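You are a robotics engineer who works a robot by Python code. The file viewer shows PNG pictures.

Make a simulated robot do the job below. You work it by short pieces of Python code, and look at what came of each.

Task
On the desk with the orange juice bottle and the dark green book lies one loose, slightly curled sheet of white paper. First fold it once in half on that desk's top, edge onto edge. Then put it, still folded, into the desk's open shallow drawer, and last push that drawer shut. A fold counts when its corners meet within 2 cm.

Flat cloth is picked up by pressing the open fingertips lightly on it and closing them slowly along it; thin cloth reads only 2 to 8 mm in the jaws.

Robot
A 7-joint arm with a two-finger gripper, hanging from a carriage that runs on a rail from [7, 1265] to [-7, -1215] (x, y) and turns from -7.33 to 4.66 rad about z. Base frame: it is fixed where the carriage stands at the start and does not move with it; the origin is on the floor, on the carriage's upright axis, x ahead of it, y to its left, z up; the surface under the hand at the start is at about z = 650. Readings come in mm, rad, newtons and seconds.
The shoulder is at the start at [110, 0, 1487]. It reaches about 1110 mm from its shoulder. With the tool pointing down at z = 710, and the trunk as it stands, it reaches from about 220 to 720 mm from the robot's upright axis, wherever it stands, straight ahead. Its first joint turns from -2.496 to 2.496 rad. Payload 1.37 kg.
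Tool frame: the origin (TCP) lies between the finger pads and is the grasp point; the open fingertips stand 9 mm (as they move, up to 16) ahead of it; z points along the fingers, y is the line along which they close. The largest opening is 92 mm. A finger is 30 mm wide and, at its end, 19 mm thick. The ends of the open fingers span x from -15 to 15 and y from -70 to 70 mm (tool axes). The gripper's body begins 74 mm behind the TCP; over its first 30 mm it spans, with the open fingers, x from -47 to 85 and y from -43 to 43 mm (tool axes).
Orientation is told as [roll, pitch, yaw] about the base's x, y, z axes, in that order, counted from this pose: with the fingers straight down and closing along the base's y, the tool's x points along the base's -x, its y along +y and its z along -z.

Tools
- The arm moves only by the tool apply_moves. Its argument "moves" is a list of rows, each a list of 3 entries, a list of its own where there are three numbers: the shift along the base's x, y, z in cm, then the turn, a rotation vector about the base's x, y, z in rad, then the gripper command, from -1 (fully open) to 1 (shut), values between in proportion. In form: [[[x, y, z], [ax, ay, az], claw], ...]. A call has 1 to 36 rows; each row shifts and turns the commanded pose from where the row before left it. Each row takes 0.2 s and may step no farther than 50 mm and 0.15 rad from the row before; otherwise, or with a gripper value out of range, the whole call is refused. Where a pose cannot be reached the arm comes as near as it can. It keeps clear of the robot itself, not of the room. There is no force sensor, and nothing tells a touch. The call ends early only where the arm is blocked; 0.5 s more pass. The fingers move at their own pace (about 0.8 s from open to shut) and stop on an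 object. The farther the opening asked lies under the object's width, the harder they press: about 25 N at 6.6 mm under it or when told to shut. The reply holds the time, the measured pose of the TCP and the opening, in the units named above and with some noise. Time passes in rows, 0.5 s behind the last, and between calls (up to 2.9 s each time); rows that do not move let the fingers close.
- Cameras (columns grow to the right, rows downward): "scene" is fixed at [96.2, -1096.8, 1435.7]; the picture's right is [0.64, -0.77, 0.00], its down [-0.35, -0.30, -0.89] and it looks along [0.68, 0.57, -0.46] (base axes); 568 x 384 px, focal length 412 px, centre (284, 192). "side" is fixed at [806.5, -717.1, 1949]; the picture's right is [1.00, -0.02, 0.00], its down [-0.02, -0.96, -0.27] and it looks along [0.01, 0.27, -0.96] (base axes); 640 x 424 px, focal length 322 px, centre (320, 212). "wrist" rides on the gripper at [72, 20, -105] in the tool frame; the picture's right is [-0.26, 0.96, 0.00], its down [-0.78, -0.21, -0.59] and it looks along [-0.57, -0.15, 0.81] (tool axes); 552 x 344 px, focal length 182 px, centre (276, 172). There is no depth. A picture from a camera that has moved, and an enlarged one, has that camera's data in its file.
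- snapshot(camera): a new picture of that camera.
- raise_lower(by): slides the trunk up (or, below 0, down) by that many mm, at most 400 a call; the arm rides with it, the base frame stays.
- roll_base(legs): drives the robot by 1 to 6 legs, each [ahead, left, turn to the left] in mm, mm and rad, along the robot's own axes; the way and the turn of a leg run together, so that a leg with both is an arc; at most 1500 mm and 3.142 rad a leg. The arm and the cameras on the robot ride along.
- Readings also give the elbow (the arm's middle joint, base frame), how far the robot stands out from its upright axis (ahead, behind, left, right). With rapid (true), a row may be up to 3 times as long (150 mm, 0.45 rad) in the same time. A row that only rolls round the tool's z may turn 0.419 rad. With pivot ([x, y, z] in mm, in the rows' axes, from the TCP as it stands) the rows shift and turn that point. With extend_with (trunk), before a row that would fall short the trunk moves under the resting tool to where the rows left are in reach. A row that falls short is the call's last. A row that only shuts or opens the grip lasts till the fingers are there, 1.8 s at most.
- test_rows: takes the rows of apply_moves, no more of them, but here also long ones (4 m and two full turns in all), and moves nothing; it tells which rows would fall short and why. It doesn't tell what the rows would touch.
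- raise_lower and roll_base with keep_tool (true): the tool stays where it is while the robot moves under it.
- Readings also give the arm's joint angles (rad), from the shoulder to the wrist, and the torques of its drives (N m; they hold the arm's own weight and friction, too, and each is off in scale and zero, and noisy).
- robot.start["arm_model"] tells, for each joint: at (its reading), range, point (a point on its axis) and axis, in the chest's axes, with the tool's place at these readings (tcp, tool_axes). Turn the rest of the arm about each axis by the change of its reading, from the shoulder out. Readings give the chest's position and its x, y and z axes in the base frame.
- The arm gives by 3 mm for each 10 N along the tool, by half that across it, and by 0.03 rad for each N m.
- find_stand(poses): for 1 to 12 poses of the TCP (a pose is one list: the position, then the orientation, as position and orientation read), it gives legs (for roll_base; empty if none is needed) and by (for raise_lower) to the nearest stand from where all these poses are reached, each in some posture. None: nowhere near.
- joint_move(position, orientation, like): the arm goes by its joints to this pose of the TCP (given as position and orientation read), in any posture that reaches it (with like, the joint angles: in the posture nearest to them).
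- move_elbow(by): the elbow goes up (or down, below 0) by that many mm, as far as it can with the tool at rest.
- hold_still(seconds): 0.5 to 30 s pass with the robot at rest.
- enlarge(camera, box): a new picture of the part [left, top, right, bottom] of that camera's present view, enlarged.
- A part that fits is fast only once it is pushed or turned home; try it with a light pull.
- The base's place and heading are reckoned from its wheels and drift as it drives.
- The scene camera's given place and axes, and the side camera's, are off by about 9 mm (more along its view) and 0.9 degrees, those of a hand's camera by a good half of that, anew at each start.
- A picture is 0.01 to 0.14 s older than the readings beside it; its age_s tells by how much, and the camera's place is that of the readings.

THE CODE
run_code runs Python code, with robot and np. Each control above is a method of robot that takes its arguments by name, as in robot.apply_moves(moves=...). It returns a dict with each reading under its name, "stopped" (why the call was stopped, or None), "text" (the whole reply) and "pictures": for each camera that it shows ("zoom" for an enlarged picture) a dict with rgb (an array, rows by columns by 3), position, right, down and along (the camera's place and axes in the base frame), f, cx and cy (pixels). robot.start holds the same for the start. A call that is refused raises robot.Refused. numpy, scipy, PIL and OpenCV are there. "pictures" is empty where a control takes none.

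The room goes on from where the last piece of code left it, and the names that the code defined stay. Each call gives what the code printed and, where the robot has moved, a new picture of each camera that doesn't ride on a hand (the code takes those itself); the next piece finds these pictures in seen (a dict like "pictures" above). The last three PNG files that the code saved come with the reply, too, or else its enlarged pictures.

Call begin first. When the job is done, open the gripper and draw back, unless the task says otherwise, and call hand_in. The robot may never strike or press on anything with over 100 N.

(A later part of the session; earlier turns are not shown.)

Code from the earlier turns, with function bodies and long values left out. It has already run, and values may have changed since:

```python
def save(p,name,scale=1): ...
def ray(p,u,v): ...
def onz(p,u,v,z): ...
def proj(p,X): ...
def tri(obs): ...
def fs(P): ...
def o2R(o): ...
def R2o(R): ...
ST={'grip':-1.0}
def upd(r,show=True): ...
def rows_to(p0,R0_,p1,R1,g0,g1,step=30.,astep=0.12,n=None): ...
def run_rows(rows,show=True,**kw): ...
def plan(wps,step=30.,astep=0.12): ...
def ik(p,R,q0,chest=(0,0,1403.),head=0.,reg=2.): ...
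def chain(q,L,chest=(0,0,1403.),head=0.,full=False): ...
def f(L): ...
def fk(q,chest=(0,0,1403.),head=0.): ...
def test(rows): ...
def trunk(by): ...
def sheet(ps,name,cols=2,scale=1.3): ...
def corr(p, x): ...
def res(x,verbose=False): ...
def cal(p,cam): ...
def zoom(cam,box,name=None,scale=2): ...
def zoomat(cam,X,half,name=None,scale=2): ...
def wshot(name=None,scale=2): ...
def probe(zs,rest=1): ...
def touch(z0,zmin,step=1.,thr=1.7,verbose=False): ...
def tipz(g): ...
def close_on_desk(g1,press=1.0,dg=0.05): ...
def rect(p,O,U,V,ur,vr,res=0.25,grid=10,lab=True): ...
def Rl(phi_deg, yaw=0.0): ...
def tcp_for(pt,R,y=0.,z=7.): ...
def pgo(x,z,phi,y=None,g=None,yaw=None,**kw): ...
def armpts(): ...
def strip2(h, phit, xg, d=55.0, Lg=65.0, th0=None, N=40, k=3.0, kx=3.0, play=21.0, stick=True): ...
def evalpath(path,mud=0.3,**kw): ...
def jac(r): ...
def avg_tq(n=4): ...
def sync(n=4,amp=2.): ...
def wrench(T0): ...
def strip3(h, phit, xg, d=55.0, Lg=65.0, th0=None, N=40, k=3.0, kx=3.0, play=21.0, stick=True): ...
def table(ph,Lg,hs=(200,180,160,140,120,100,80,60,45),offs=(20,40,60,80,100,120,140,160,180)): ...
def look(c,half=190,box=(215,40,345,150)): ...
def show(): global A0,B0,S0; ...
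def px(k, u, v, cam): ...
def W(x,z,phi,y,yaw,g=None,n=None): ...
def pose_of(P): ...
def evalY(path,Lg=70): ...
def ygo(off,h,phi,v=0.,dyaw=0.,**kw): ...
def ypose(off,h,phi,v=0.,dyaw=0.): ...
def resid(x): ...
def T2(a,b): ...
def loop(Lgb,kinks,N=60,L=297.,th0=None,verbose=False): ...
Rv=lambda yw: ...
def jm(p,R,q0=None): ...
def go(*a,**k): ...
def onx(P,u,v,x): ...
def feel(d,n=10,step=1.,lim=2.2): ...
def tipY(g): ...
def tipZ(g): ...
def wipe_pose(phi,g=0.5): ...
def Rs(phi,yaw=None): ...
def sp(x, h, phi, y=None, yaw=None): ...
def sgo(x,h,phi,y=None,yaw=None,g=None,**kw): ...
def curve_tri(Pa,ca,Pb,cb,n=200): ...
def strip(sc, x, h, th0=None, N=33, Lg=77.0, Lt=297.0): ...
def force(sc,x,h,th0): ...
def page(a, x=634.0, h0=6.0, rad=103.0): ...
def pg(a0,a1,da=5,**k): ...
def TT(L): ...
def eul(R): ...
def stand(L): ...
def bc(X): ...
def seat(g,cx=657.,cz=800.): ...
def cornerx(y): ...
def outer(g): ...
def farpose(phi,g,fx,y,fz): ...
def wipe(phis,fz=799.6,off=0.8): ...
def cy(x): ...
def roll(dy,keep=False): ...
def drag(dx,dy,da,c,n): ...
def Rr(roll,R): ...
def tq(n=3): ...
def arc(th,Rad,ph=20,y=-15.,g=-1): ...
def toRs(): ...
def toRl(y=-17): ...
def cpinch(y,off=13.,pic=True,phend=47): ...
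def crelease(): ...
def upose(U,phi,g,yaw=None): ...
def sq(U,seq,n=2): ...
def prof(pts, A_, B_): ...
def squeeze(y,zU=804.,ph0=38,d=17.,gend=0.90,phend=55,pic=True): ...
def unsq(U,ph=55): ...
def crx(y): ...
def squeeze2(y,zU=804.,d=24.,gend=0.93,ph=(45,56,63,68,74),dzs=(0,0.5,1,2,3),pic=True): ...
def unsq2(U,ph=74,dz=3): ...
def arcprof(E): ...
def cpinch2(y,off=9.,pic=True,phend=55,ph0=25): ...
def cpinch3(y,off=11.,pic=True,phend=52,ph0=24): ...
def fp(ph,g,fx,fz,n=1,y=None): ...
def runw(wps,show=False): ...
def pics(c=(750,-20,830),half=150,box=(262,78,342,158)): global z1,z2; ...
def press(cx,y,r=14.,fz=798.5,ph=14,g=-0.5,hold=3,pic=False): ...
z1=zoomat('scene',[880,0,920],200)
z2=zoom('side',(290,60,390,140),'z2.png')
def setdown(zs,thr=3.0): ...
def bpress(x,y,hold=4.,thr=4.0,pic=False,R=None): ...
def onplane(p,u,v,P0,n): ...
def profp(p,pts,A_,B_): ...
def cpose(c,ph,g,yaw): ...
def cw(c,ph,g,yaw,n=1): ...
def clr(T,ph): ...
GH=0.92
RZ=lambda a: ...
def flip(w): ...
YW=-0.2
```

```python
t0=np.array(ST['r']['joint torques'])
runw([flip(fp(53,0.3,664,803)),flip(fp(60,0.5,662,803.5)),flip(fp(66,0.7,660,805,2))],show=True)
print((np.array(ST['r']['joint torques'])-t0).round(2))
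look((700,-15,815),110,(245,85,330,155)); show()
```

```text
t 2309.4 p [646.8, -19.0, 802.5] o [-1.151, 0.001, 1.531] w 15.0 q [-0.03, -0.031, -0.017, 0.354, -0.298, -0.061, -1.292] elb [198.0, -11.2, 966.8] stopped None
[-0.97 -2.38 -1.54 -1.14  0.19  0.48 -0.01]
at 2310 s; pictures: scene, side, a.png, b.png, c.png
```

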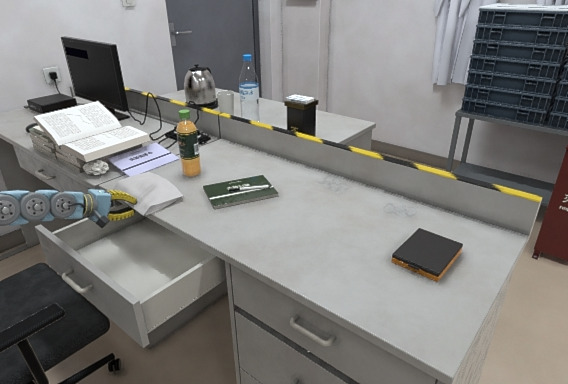

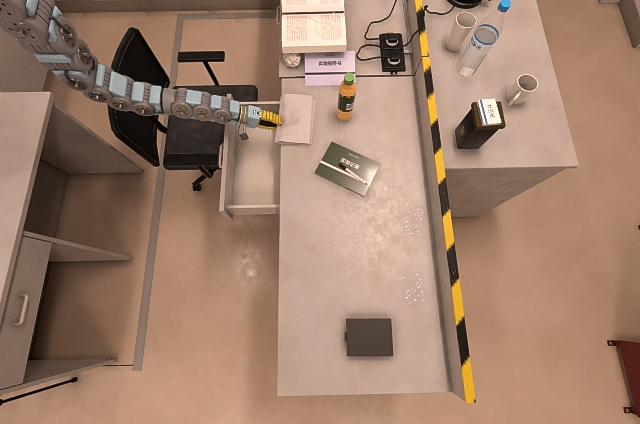

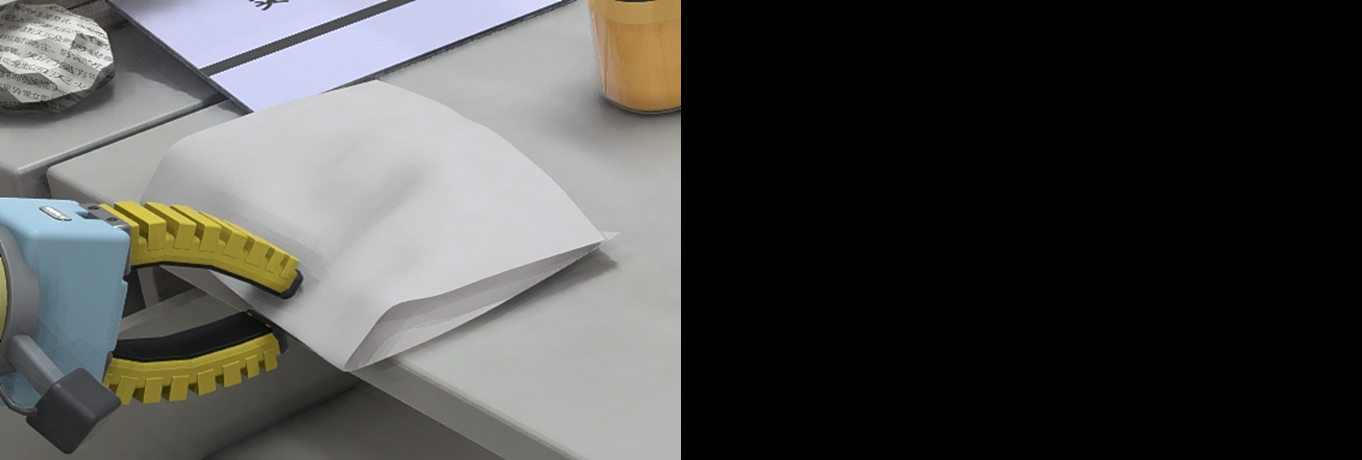

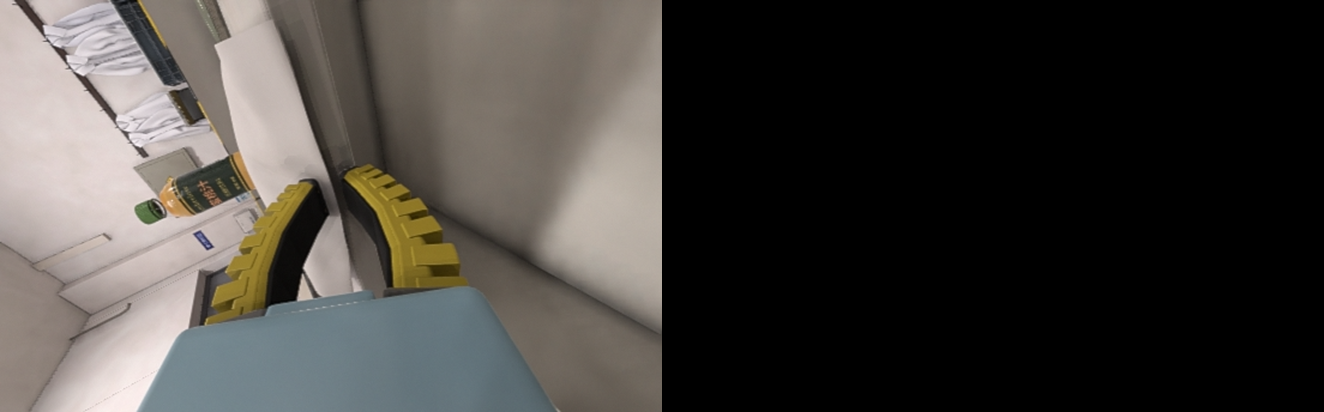

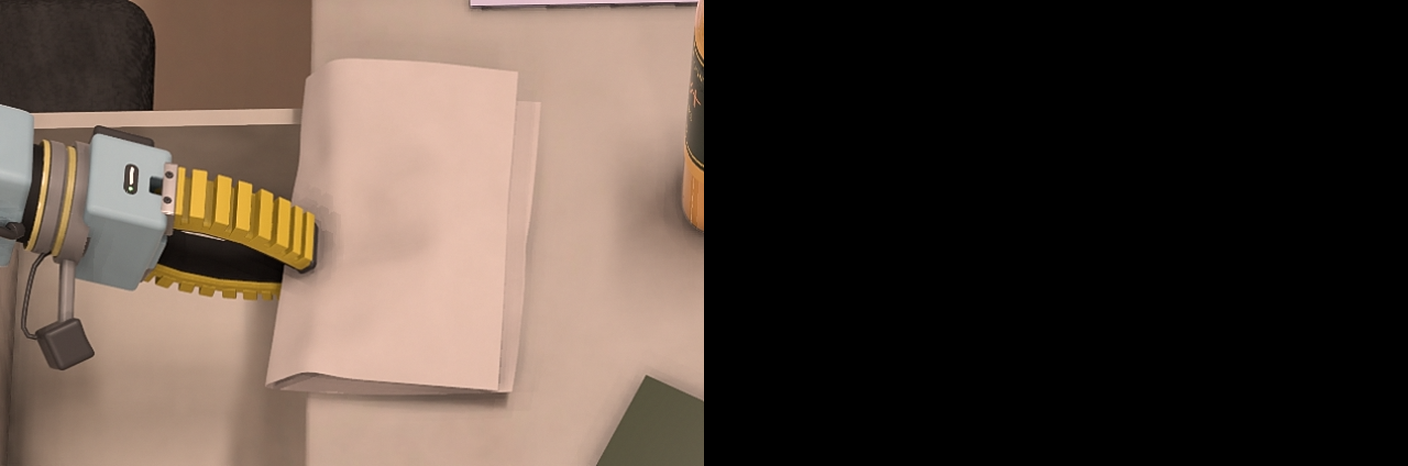

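```python
runw([flip(fp(70,0.82,658.5,806,2)),flip(fp(72,0.92,658,806.5,2)),flip(fp(72,0.92,658,806.5,1))],show=True)
print((np.array(ST['r']['joint torques'])-t0).round(2))
look((700,-15,815),110,(245,85,330,155))
runw([flip(fp(70,0.92,655,815,2)),flip(fp(66,0.92,655,850,3))],show=True)
look((700,-15,845),120,(245,75,340,155)); show()
```

```text
t 2311.4 p [649.2, -18.8, 807.4] o [-1.261, -0.004, 1.532] w 4.1 q [0.047, -0.028, -0.049, 0.328, -0.353, 0.01, -1.319] elb [195.1, -2.3, 959.1] stopped None
[-0.79 -1.51 -2.18 -0.7   0.26  0.67 -0.02]
t 2313.4 p [643.8, -18.0, 851.3] o [-1.155, -0.006, 1.539] w 4.1 q [-0.101, -0.052, 0.028, 0.419, -0.234, -0.126, -1.25] elb [190.9, -25.6, 978.9] stopped None
at 2313 s; pictures: scene, side, a.png, b.png, c.png
```

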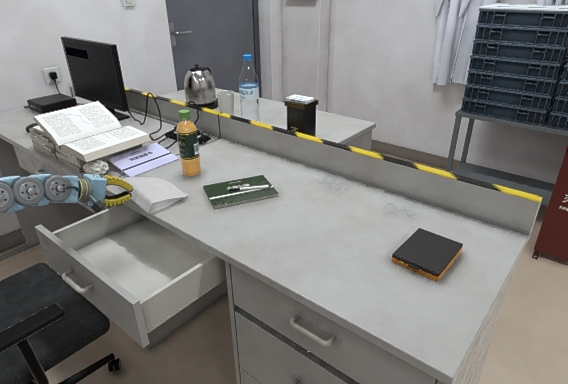

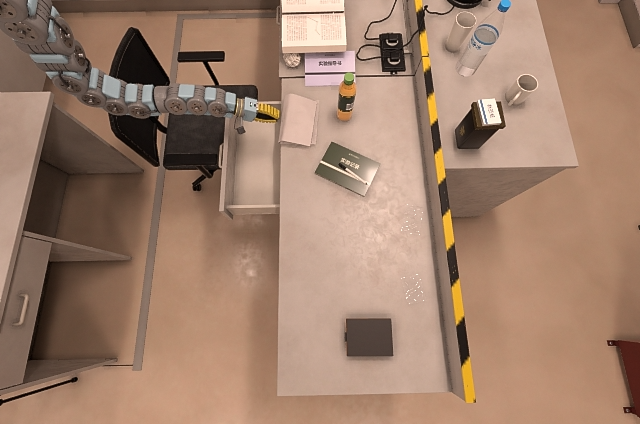

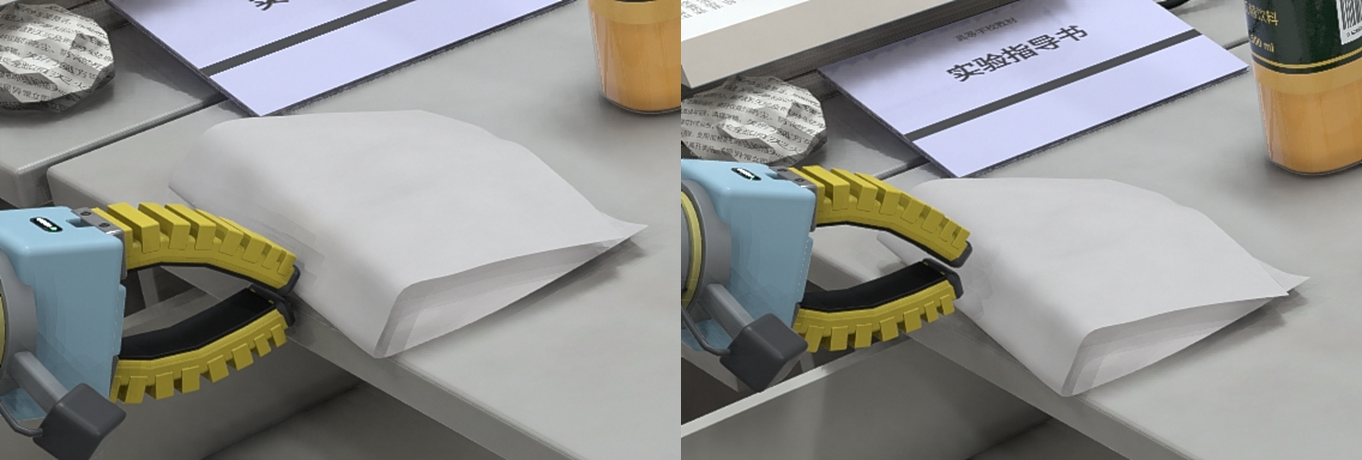

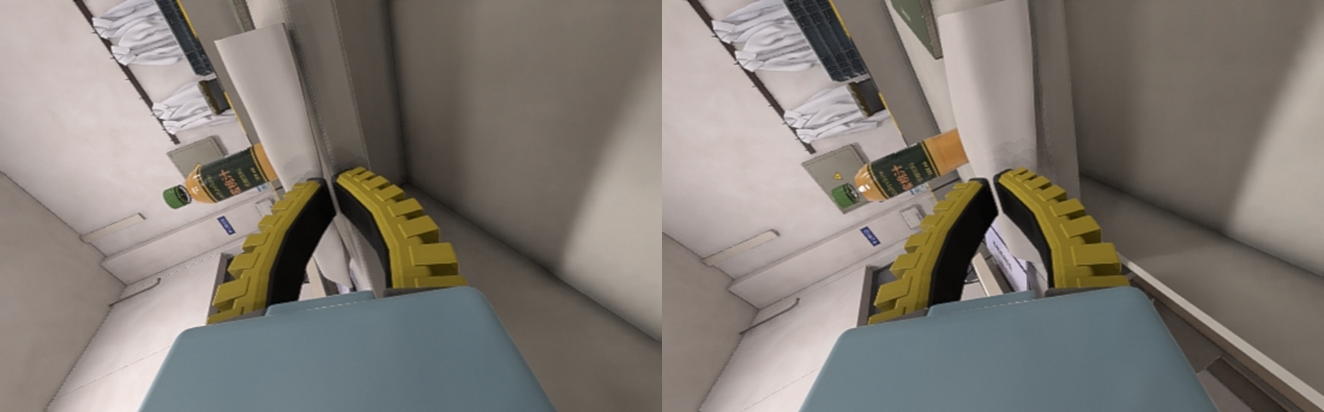

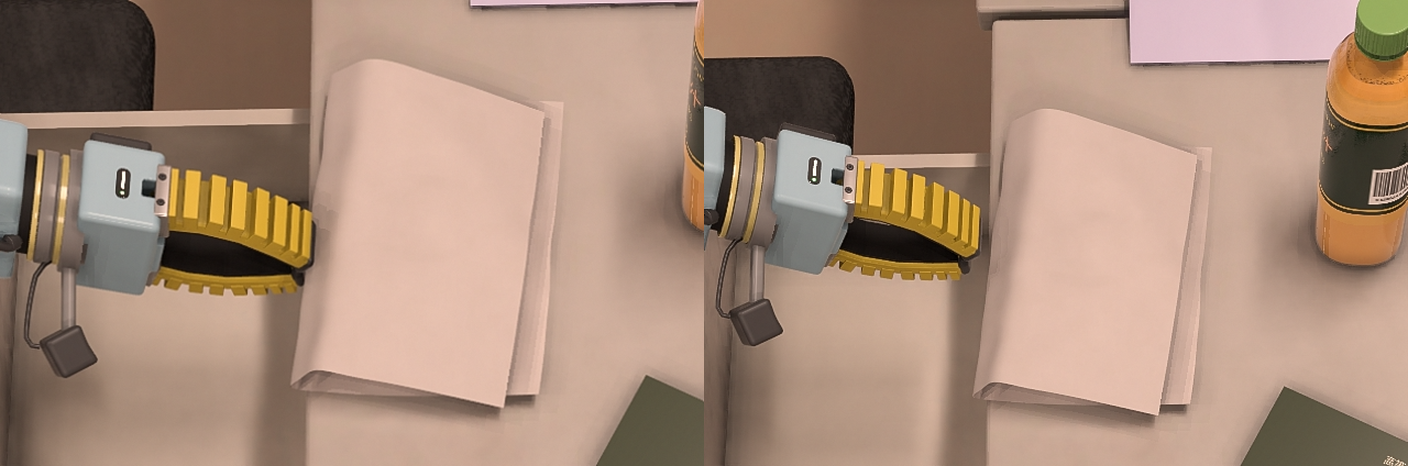

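```python
go(ST['cp']+[-60,0,40],show=False)
robot.hold_still(seconds=2)
pics((770,-20,815),110,(275,88,330,152))
```

```text
at 2317 s; pictures: scene, side, z1.png, z2.png
```

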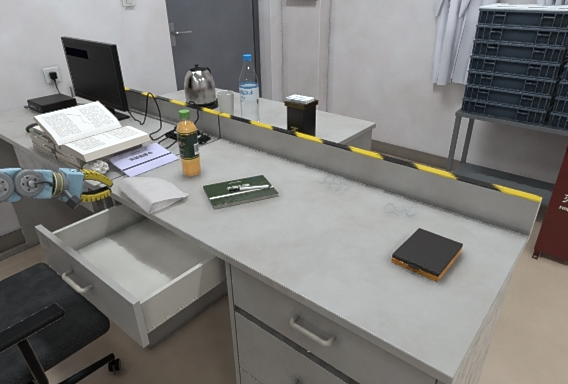

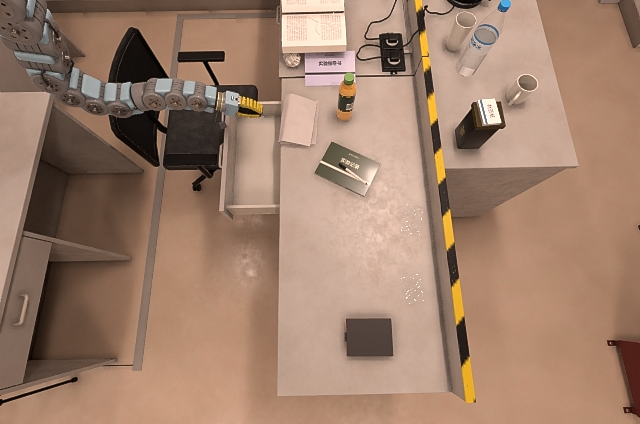

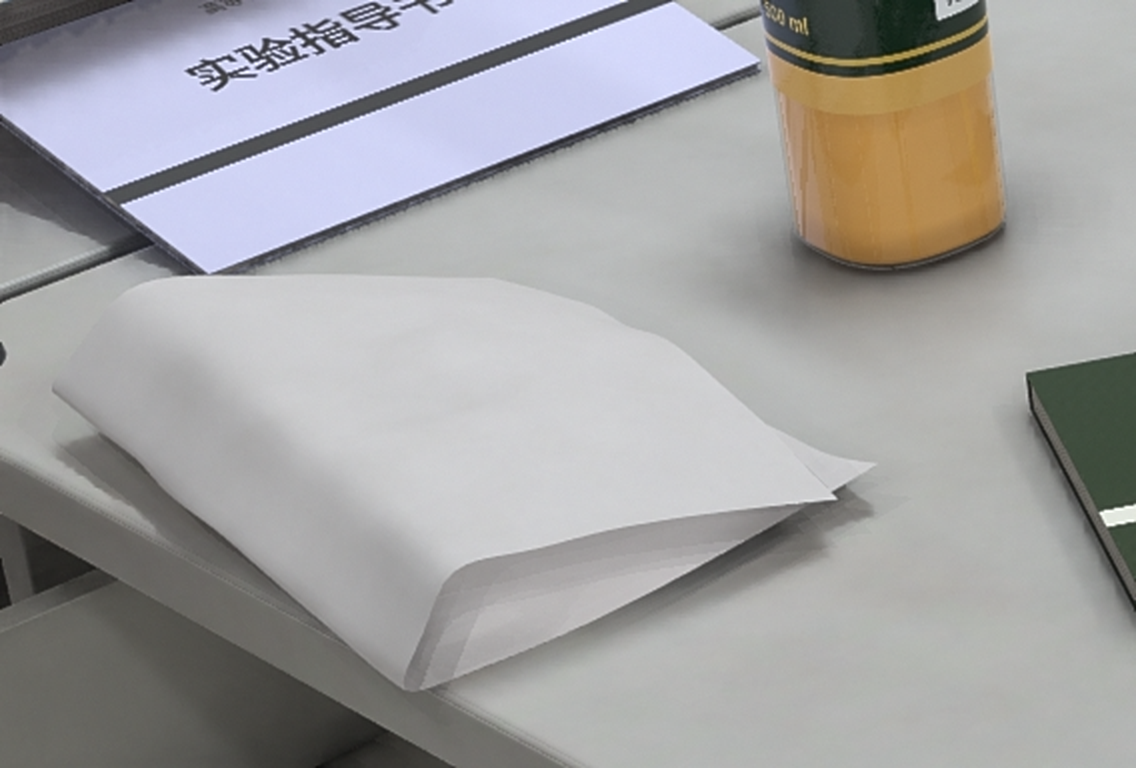

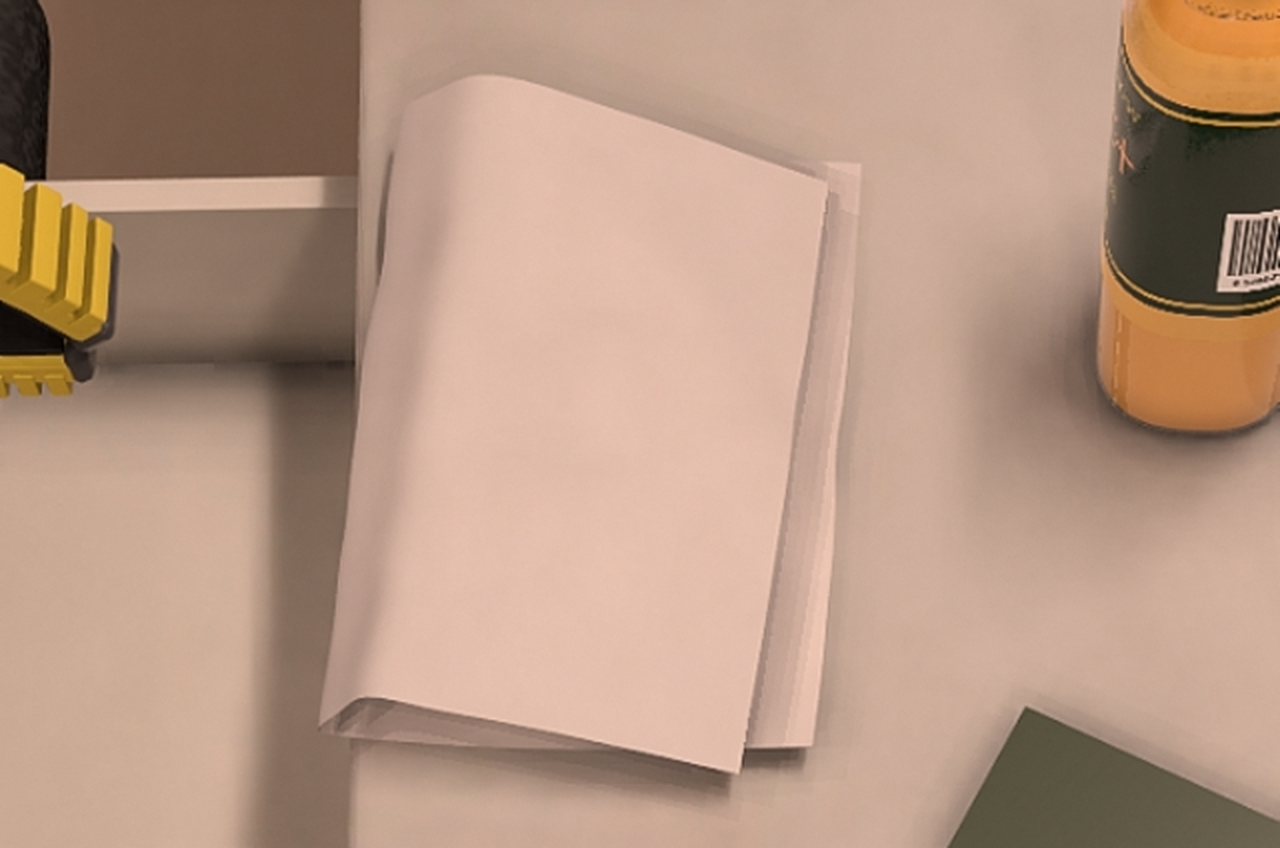

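```python
P=TT([((836,498),(741,773)),((877,464),(812,746)),((495,279),(829,183)),((495,279),(860,164)),((412,691),(319,729)),((52,390),(404,110)),((462,562),(365,698))])
print(np.linalg.norm(P[0]-P[1]),P[0]-P[1])
for z in (800,805,810,815,820,825):
    print(z,onz(z2,829/2,183/2,z).round(1),onz(z2,860/2,164/2,z).round(1),(2*np.array(proj(z1,onz(z2,829/2,183/2,z)))).round(),(2*np.array(proj(z1,onz(z2,860/2,164/2,z)))).round())
```

```text
[[ 776.8 -131.2  812.2    0.4]
 [ 797.9 -122.5  811.     0.2]
 [ 807.5   70.4  807.3    0.8]
 [ 816.6   83.3  799.6    1.6]
 [ 652.1 -109.3  801.7    2.6]
 [ 676.8   95.6  814.3    0.6]
 [ 669.2 -116.7  834.9    1.2]]
22.85475880424033 [-21.1  -8.7   1.2]
800 [807.3  75.7 800. ] [817.1  82.3 800. ] [486. 296.] [501. 279.]
805 [807.3  72.3 805. ] [817.1  78.8 805. ] [491. 284.] [505. 267.]
810 [807.3  68.8 810. ] [817.   75.3 810. ] [495. 272.] [509. 256.]
815 [807.3  65.4 815. ] [816.9  71.8 815. ] [499. 260.] [513. 244.]
820 [807.3  62.  820. ] [816.9  68.4 820. ] [503. 249.] [517. 232.]
825 [807.3  58.5 825. ] [816.8  64.9 825. ] [508. 237.] [521. 220.]
at 2317 s; pictures: none, as the robot has not moved
```

```python
def tips(w):
    p,R,g=w[0],w[1],w[2]
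    return [(p+R@np.array([0,s*tipY(g),tipZ(g)])).round(1) for s in (1,-1)]+[(p+R@np.array([0,s*outer(g)[0],outer(g)[1]])).round(1) for s in (1,-1)]
Y=-12.;DY=-0.05
print(tips(fp(48,-0.7,692,803)))
runw([flip(fp(52,-0.7,660,890,None)),flip(fp(48,-0.7,691,860,3))])
t0=np.array(ST['r']['joint torques'])
runw([flip(fp(48,-0.7,691,835,3)),flip(fp(48,-0.7,691,822,3))])
look((700,-15,815),110,(245,85,330,155))
runw([flip(fp(48,-0.7,691,808,4)),flip(fp(48,-0.7,691,803.2,2))],show=True)
print((np.array(ST['r']['joint torques'])-t0).round(2))
look((700,-15,815),110,(245,85,330,155)); show()
```

```text
[array([692., -14., 803.]), array([630.1, -10.9, 734.2]), array([697.6, -14.3, 813.4]), array([620.4, -10.4, 727.5])]
t 2321.2 p [650.2, -13.4, 778.9] o [-0.84, -0.004, 1.523] w 79.3 q [-0.171, -0.007, 0.065, 0.38, -0.091, -0.227, -1.269] elb [239.3, -32.9, 981.6] stopped None
[-0.91 -0.19 -0.23  0.09 -0.05 -0.53  0.08]
at 2321 s; pictures: scene, side, a.png, b.png, c.png
```

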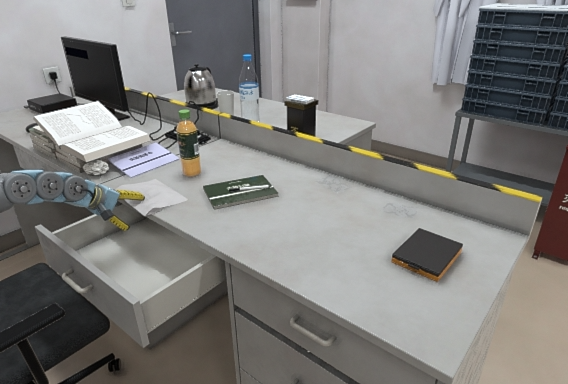

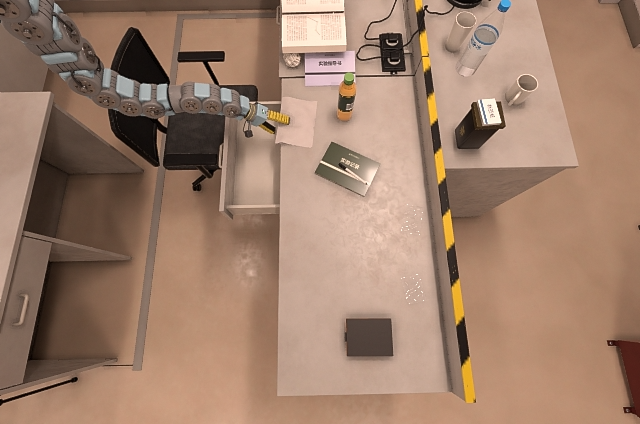

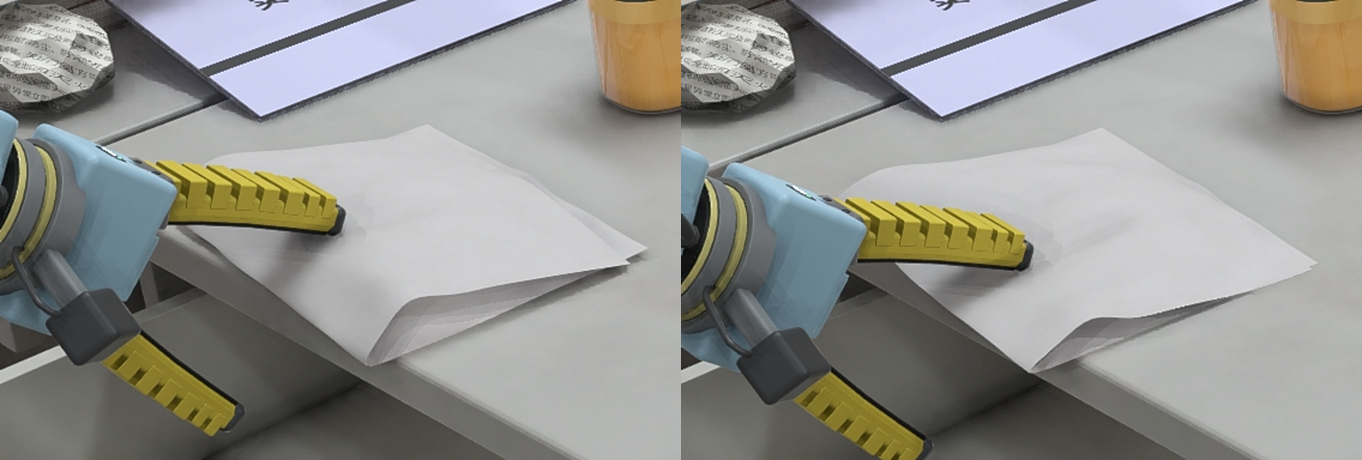

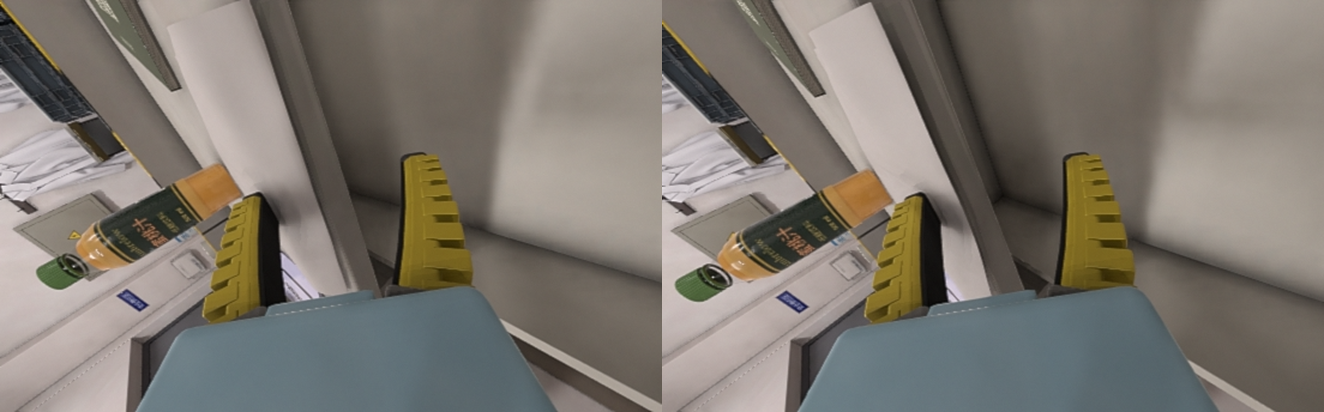

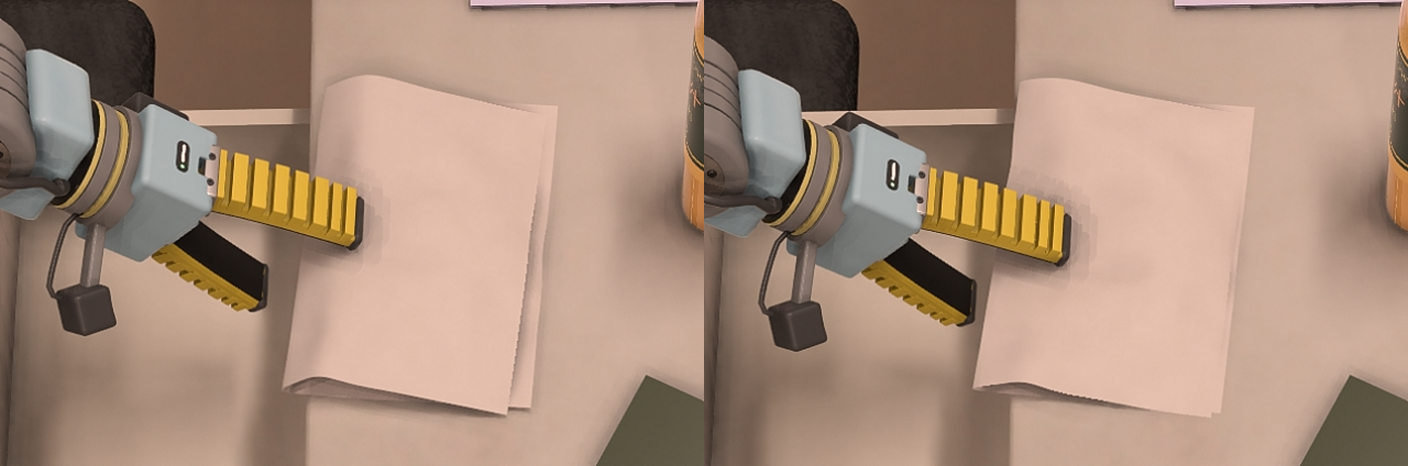

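```python
robot.hold_still(seconds=30); robot.hold_still(seconds=30)
runw([flip(fp(48,-0.7,691,812,5)),flip(fp(48,-0.7,691,840,8)),flip(fp(48,-0.7,685,870,2))])
robot.hold_still(seconds=2)
pics((770,-20,815),110,(275,88,330,152))
```

```text
at 2387 s; pictures: scene, side, z1.png, z2.png
```

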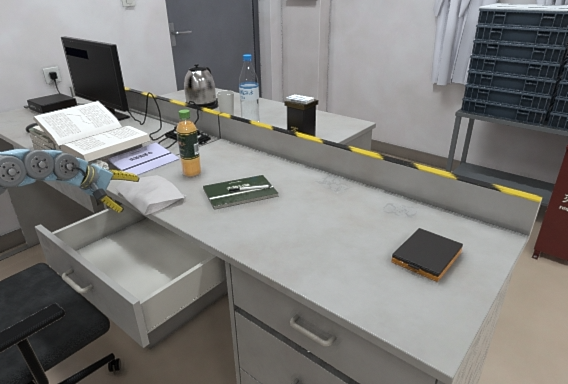

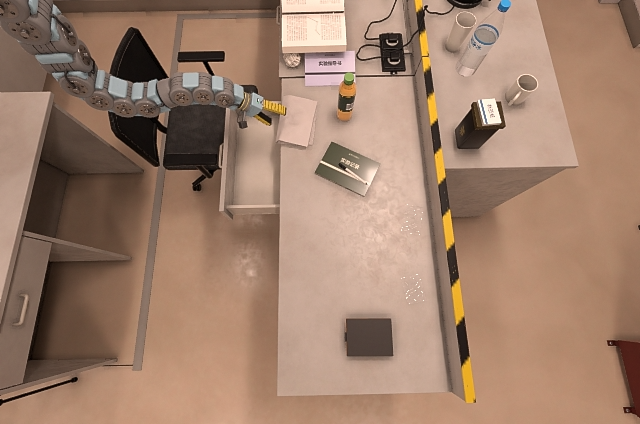

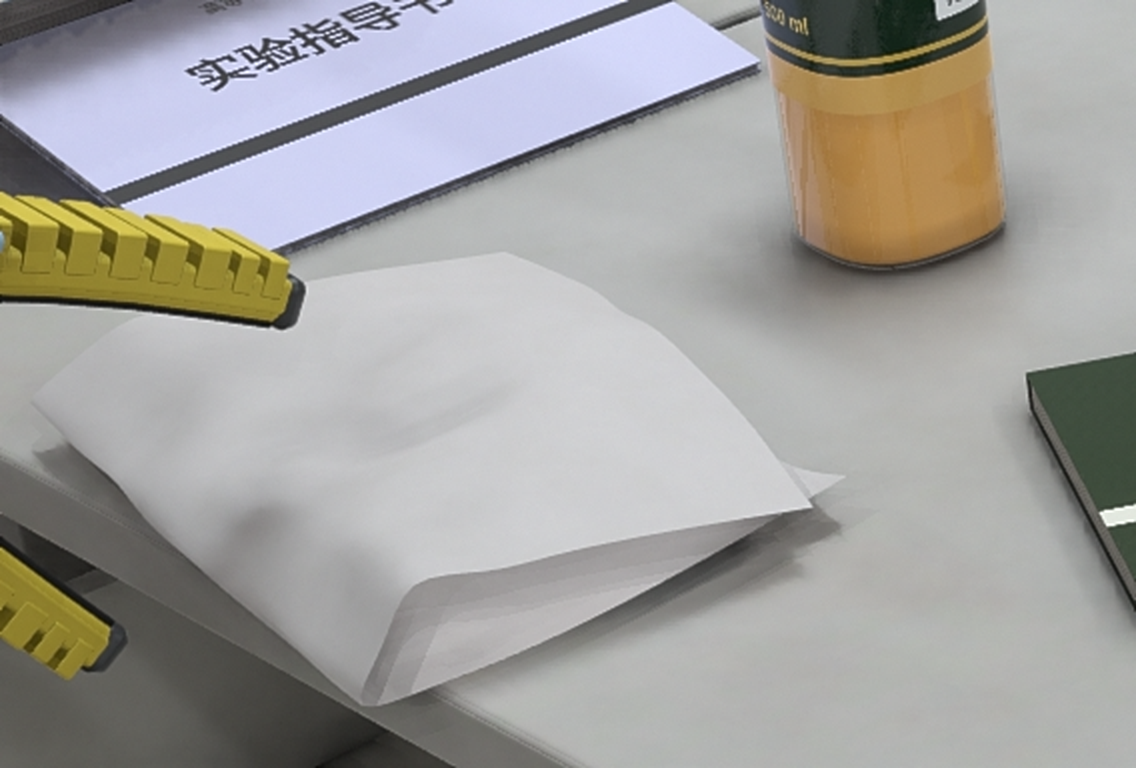

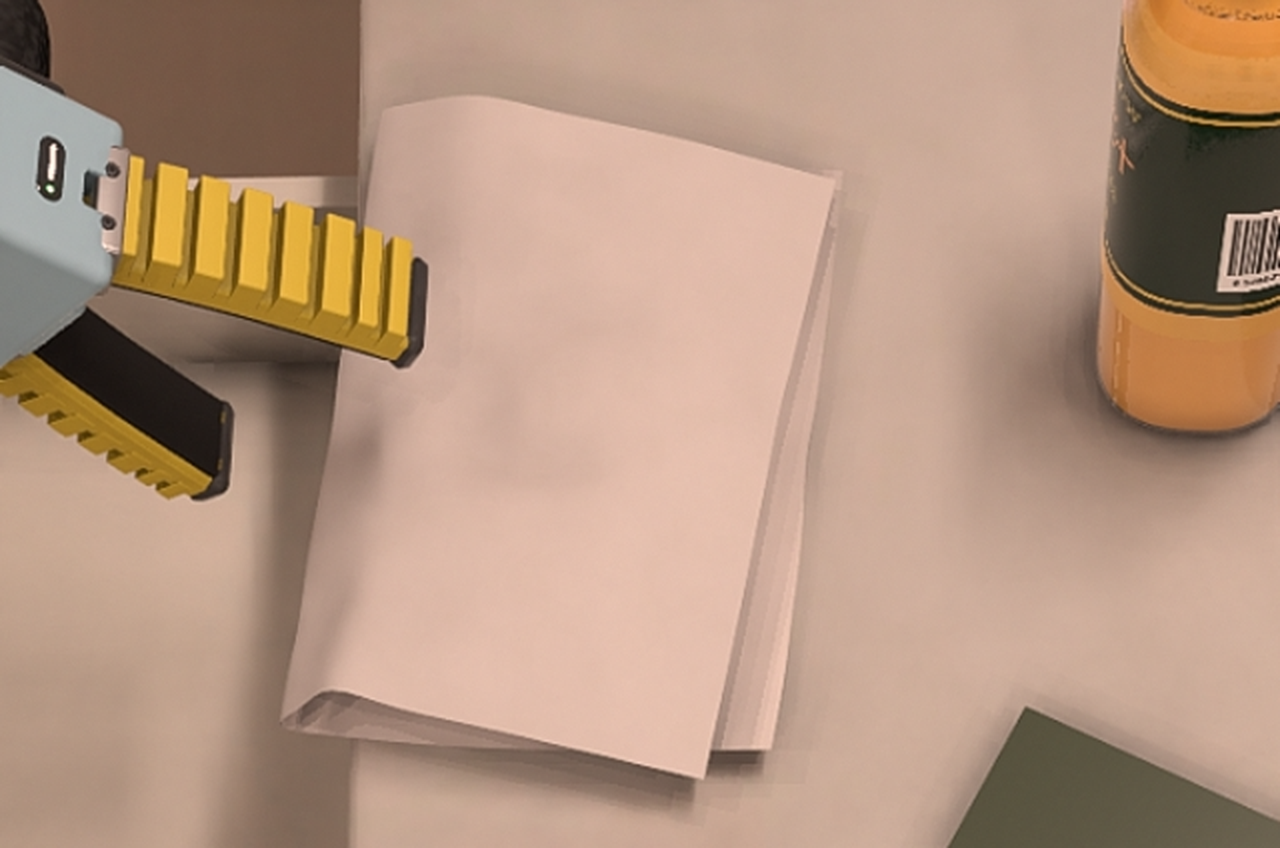

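```python
P=TT([((811,509),(705,779)),((846,476),(771,749)),((505,252),(836,177)),((372,707),(281,722)),((32,402),(384,109)),((425,580),(327,691))])
print(np.linalg.norm(P[0]-P[1]),P[0]-P[1])
for z in (800,805,810,815,820,825):
    print(z,onz(z2,836/2,177/2,z).round(1),onz(z2,843/2,169/2,z).round(1),(2*np.array(proj(z1,onz(z2,836/2,177/2,z)))).round(),(2*np.array(proj(z1,onz(z2,843/2,169/2,z)))).round())
```

```text
[[ 766.3 -134.   814.2    0.4]
 [ 785.9 -124.2  812.9    0.2]
 [ 809.7   65.8  816.9    0.6]
 [ 641.  -106.9  801.4    3.4]
 [ 670.6   97.   812.5    0. ]
 [ 658.6 -114.2  833.7    2.8]]
21.95199307580068 [-19.6  -9.8   1.3]
800 [809.6  77.8 800. ] [811.8  80.6 800. ] [489. 291.] [489. 286.]
805 [809.5  74.4 805. ] [811.8  77.1 805. ] [493. 280.] [493. 275.]
810 [809.5  70.9 810. ] [811.7  73.7 810. ] [497. 268.] [498. 263.]
815 [809.5  67.5 815. ] [811.7  70.2 815. ] [501. 256.] [502. 251.]
820 [809.5  64.  820. ] [811.7  66.7 820. ] [505. 244.] [506. 239.]
825 [809.4  60.5 825. ] [811.6  63.3 825. ] [510. 232.] [510. 227.]
at 2387 s; pictures: none, as the robot has not moved
```

```python
Y=-72.;DY=-0.12
runw([flip(fp(46,-0.9,676,870,None))])
t0=np.array(ST['r']['joint torques'])
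runw([flip(fp(46,-0.9,676,835,3)),flip(fp(46,-0.9,678,820,3)),flip(fp(46,-0.9,684,808,4)),flip(fp(46,-0.9,688,803.2,2))],show=True)
print((np.array(ST['r']['joint torques'])-t0).round(2))
look((700,-35,815),110,(255,90,340,160))
DY=-0.06
print(tips(fp(46,-0.9,712,803.2)))
runw([flip(fp(46,-0.9,712,803.2,8))],show=True)
print((np.array(ST['r']['joint torques'])-t0).round(2))
look((720,-35,815),110,(255,90,340,160)); show()
```

```text
t 2390.5 p [643.0, -73.9, 773.6] o [-0.802, -0.001, 1.453] w 87.6 q [-0.094, -0.007, 0.105, 0.38, 0.014, -0.239, -1.299] elb [238.8, -58.2, 986.2] stopped None
[ 0.07  0.42  0.18 -0.27  0.15 -0.14 -0.02]
[array([712. , -74.7, 803.2]), array([638.4, -70.3, 726.8]), array([716.9, -75. , 814.4]), array([627.3, -69.6, 721.5])]
t 2392.5 p [665.6, -73.2, 773.9] o [-0.806, 0.0, 1.515] w 87.6 q [-0.134, 0.014, 0.143, 0.358, 0.145, -0.227, -1.368] elb [260.7, -74.9, 992.6] stopped None
[ 0.55  1.44  0.47  0.04  0.09 -0.05  0.03]
at 2393 s; pictures: scene, side, a.png, b.png, c.png
```

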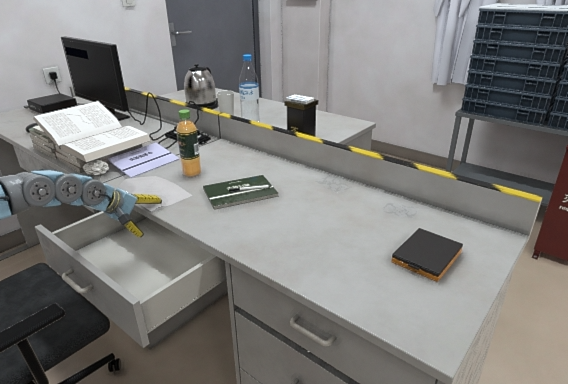

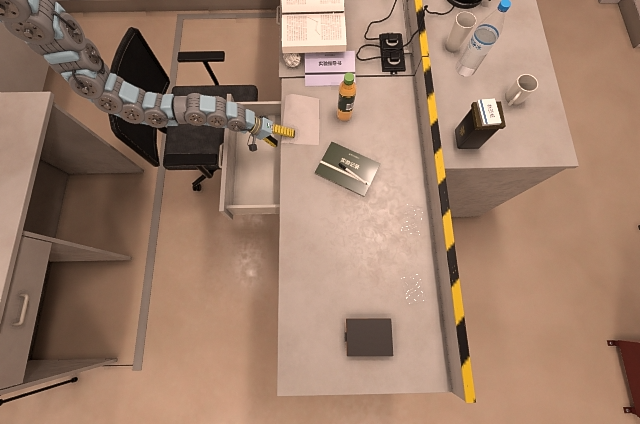

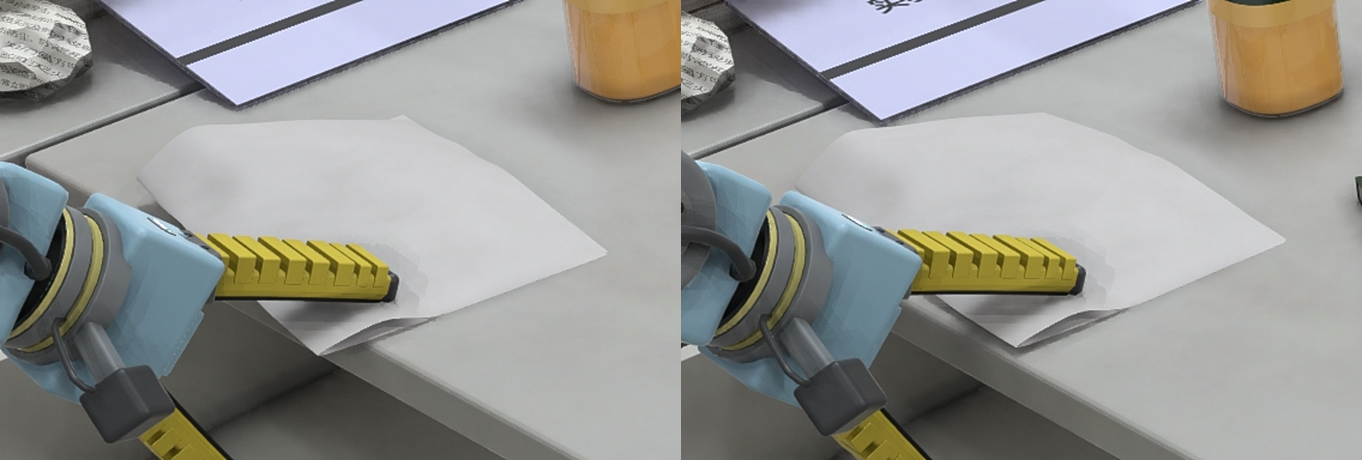

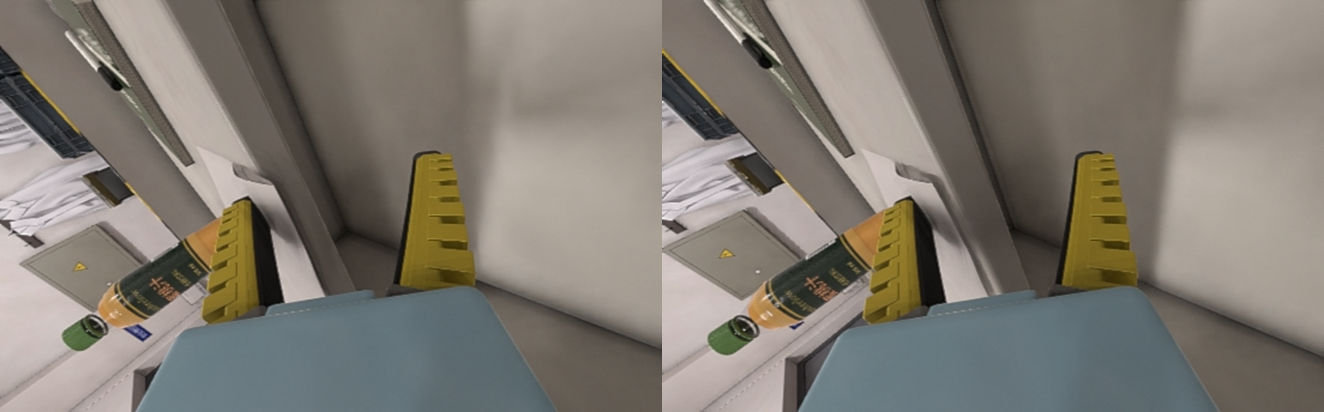

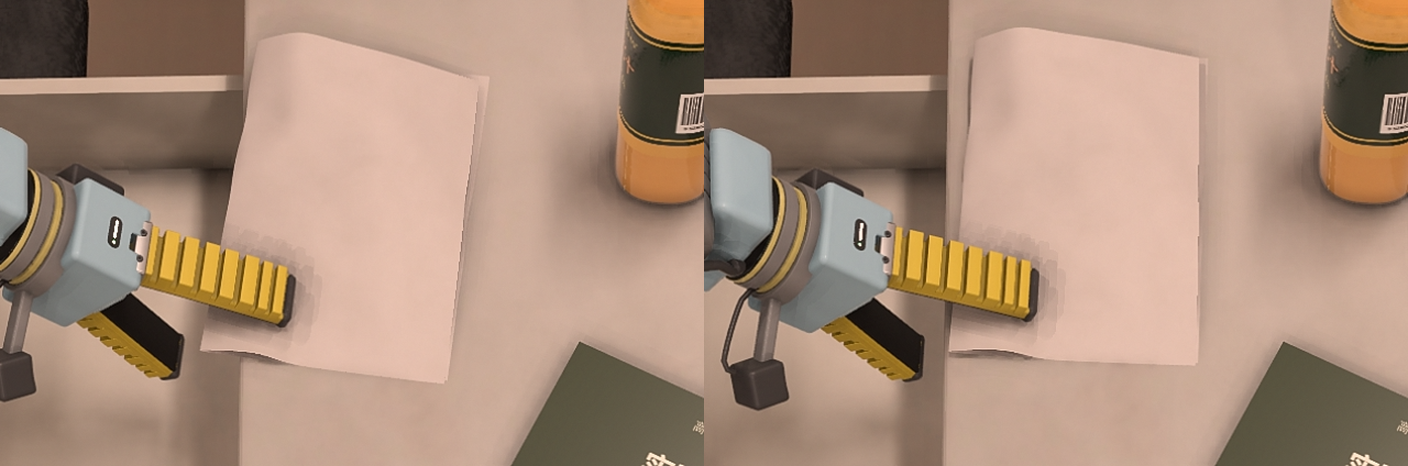

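```python
robot.hold_still(seconds=30); robot.hold_still(seconds=30)
runw([flip(fp(46,-0.9,712,812,5)),flip(fp(46,-0.9,712,840,8)),flip(fp(46,-0.9,690,880,2)),flip(fp(46,-0.9,640,900,2))])
robot.hold_still(seconds=2)
pics((770,-20,815),110,(275,88,330,152))
```

```text
at 2459 s; pictures: scene, side, z1.png, z2.png
```

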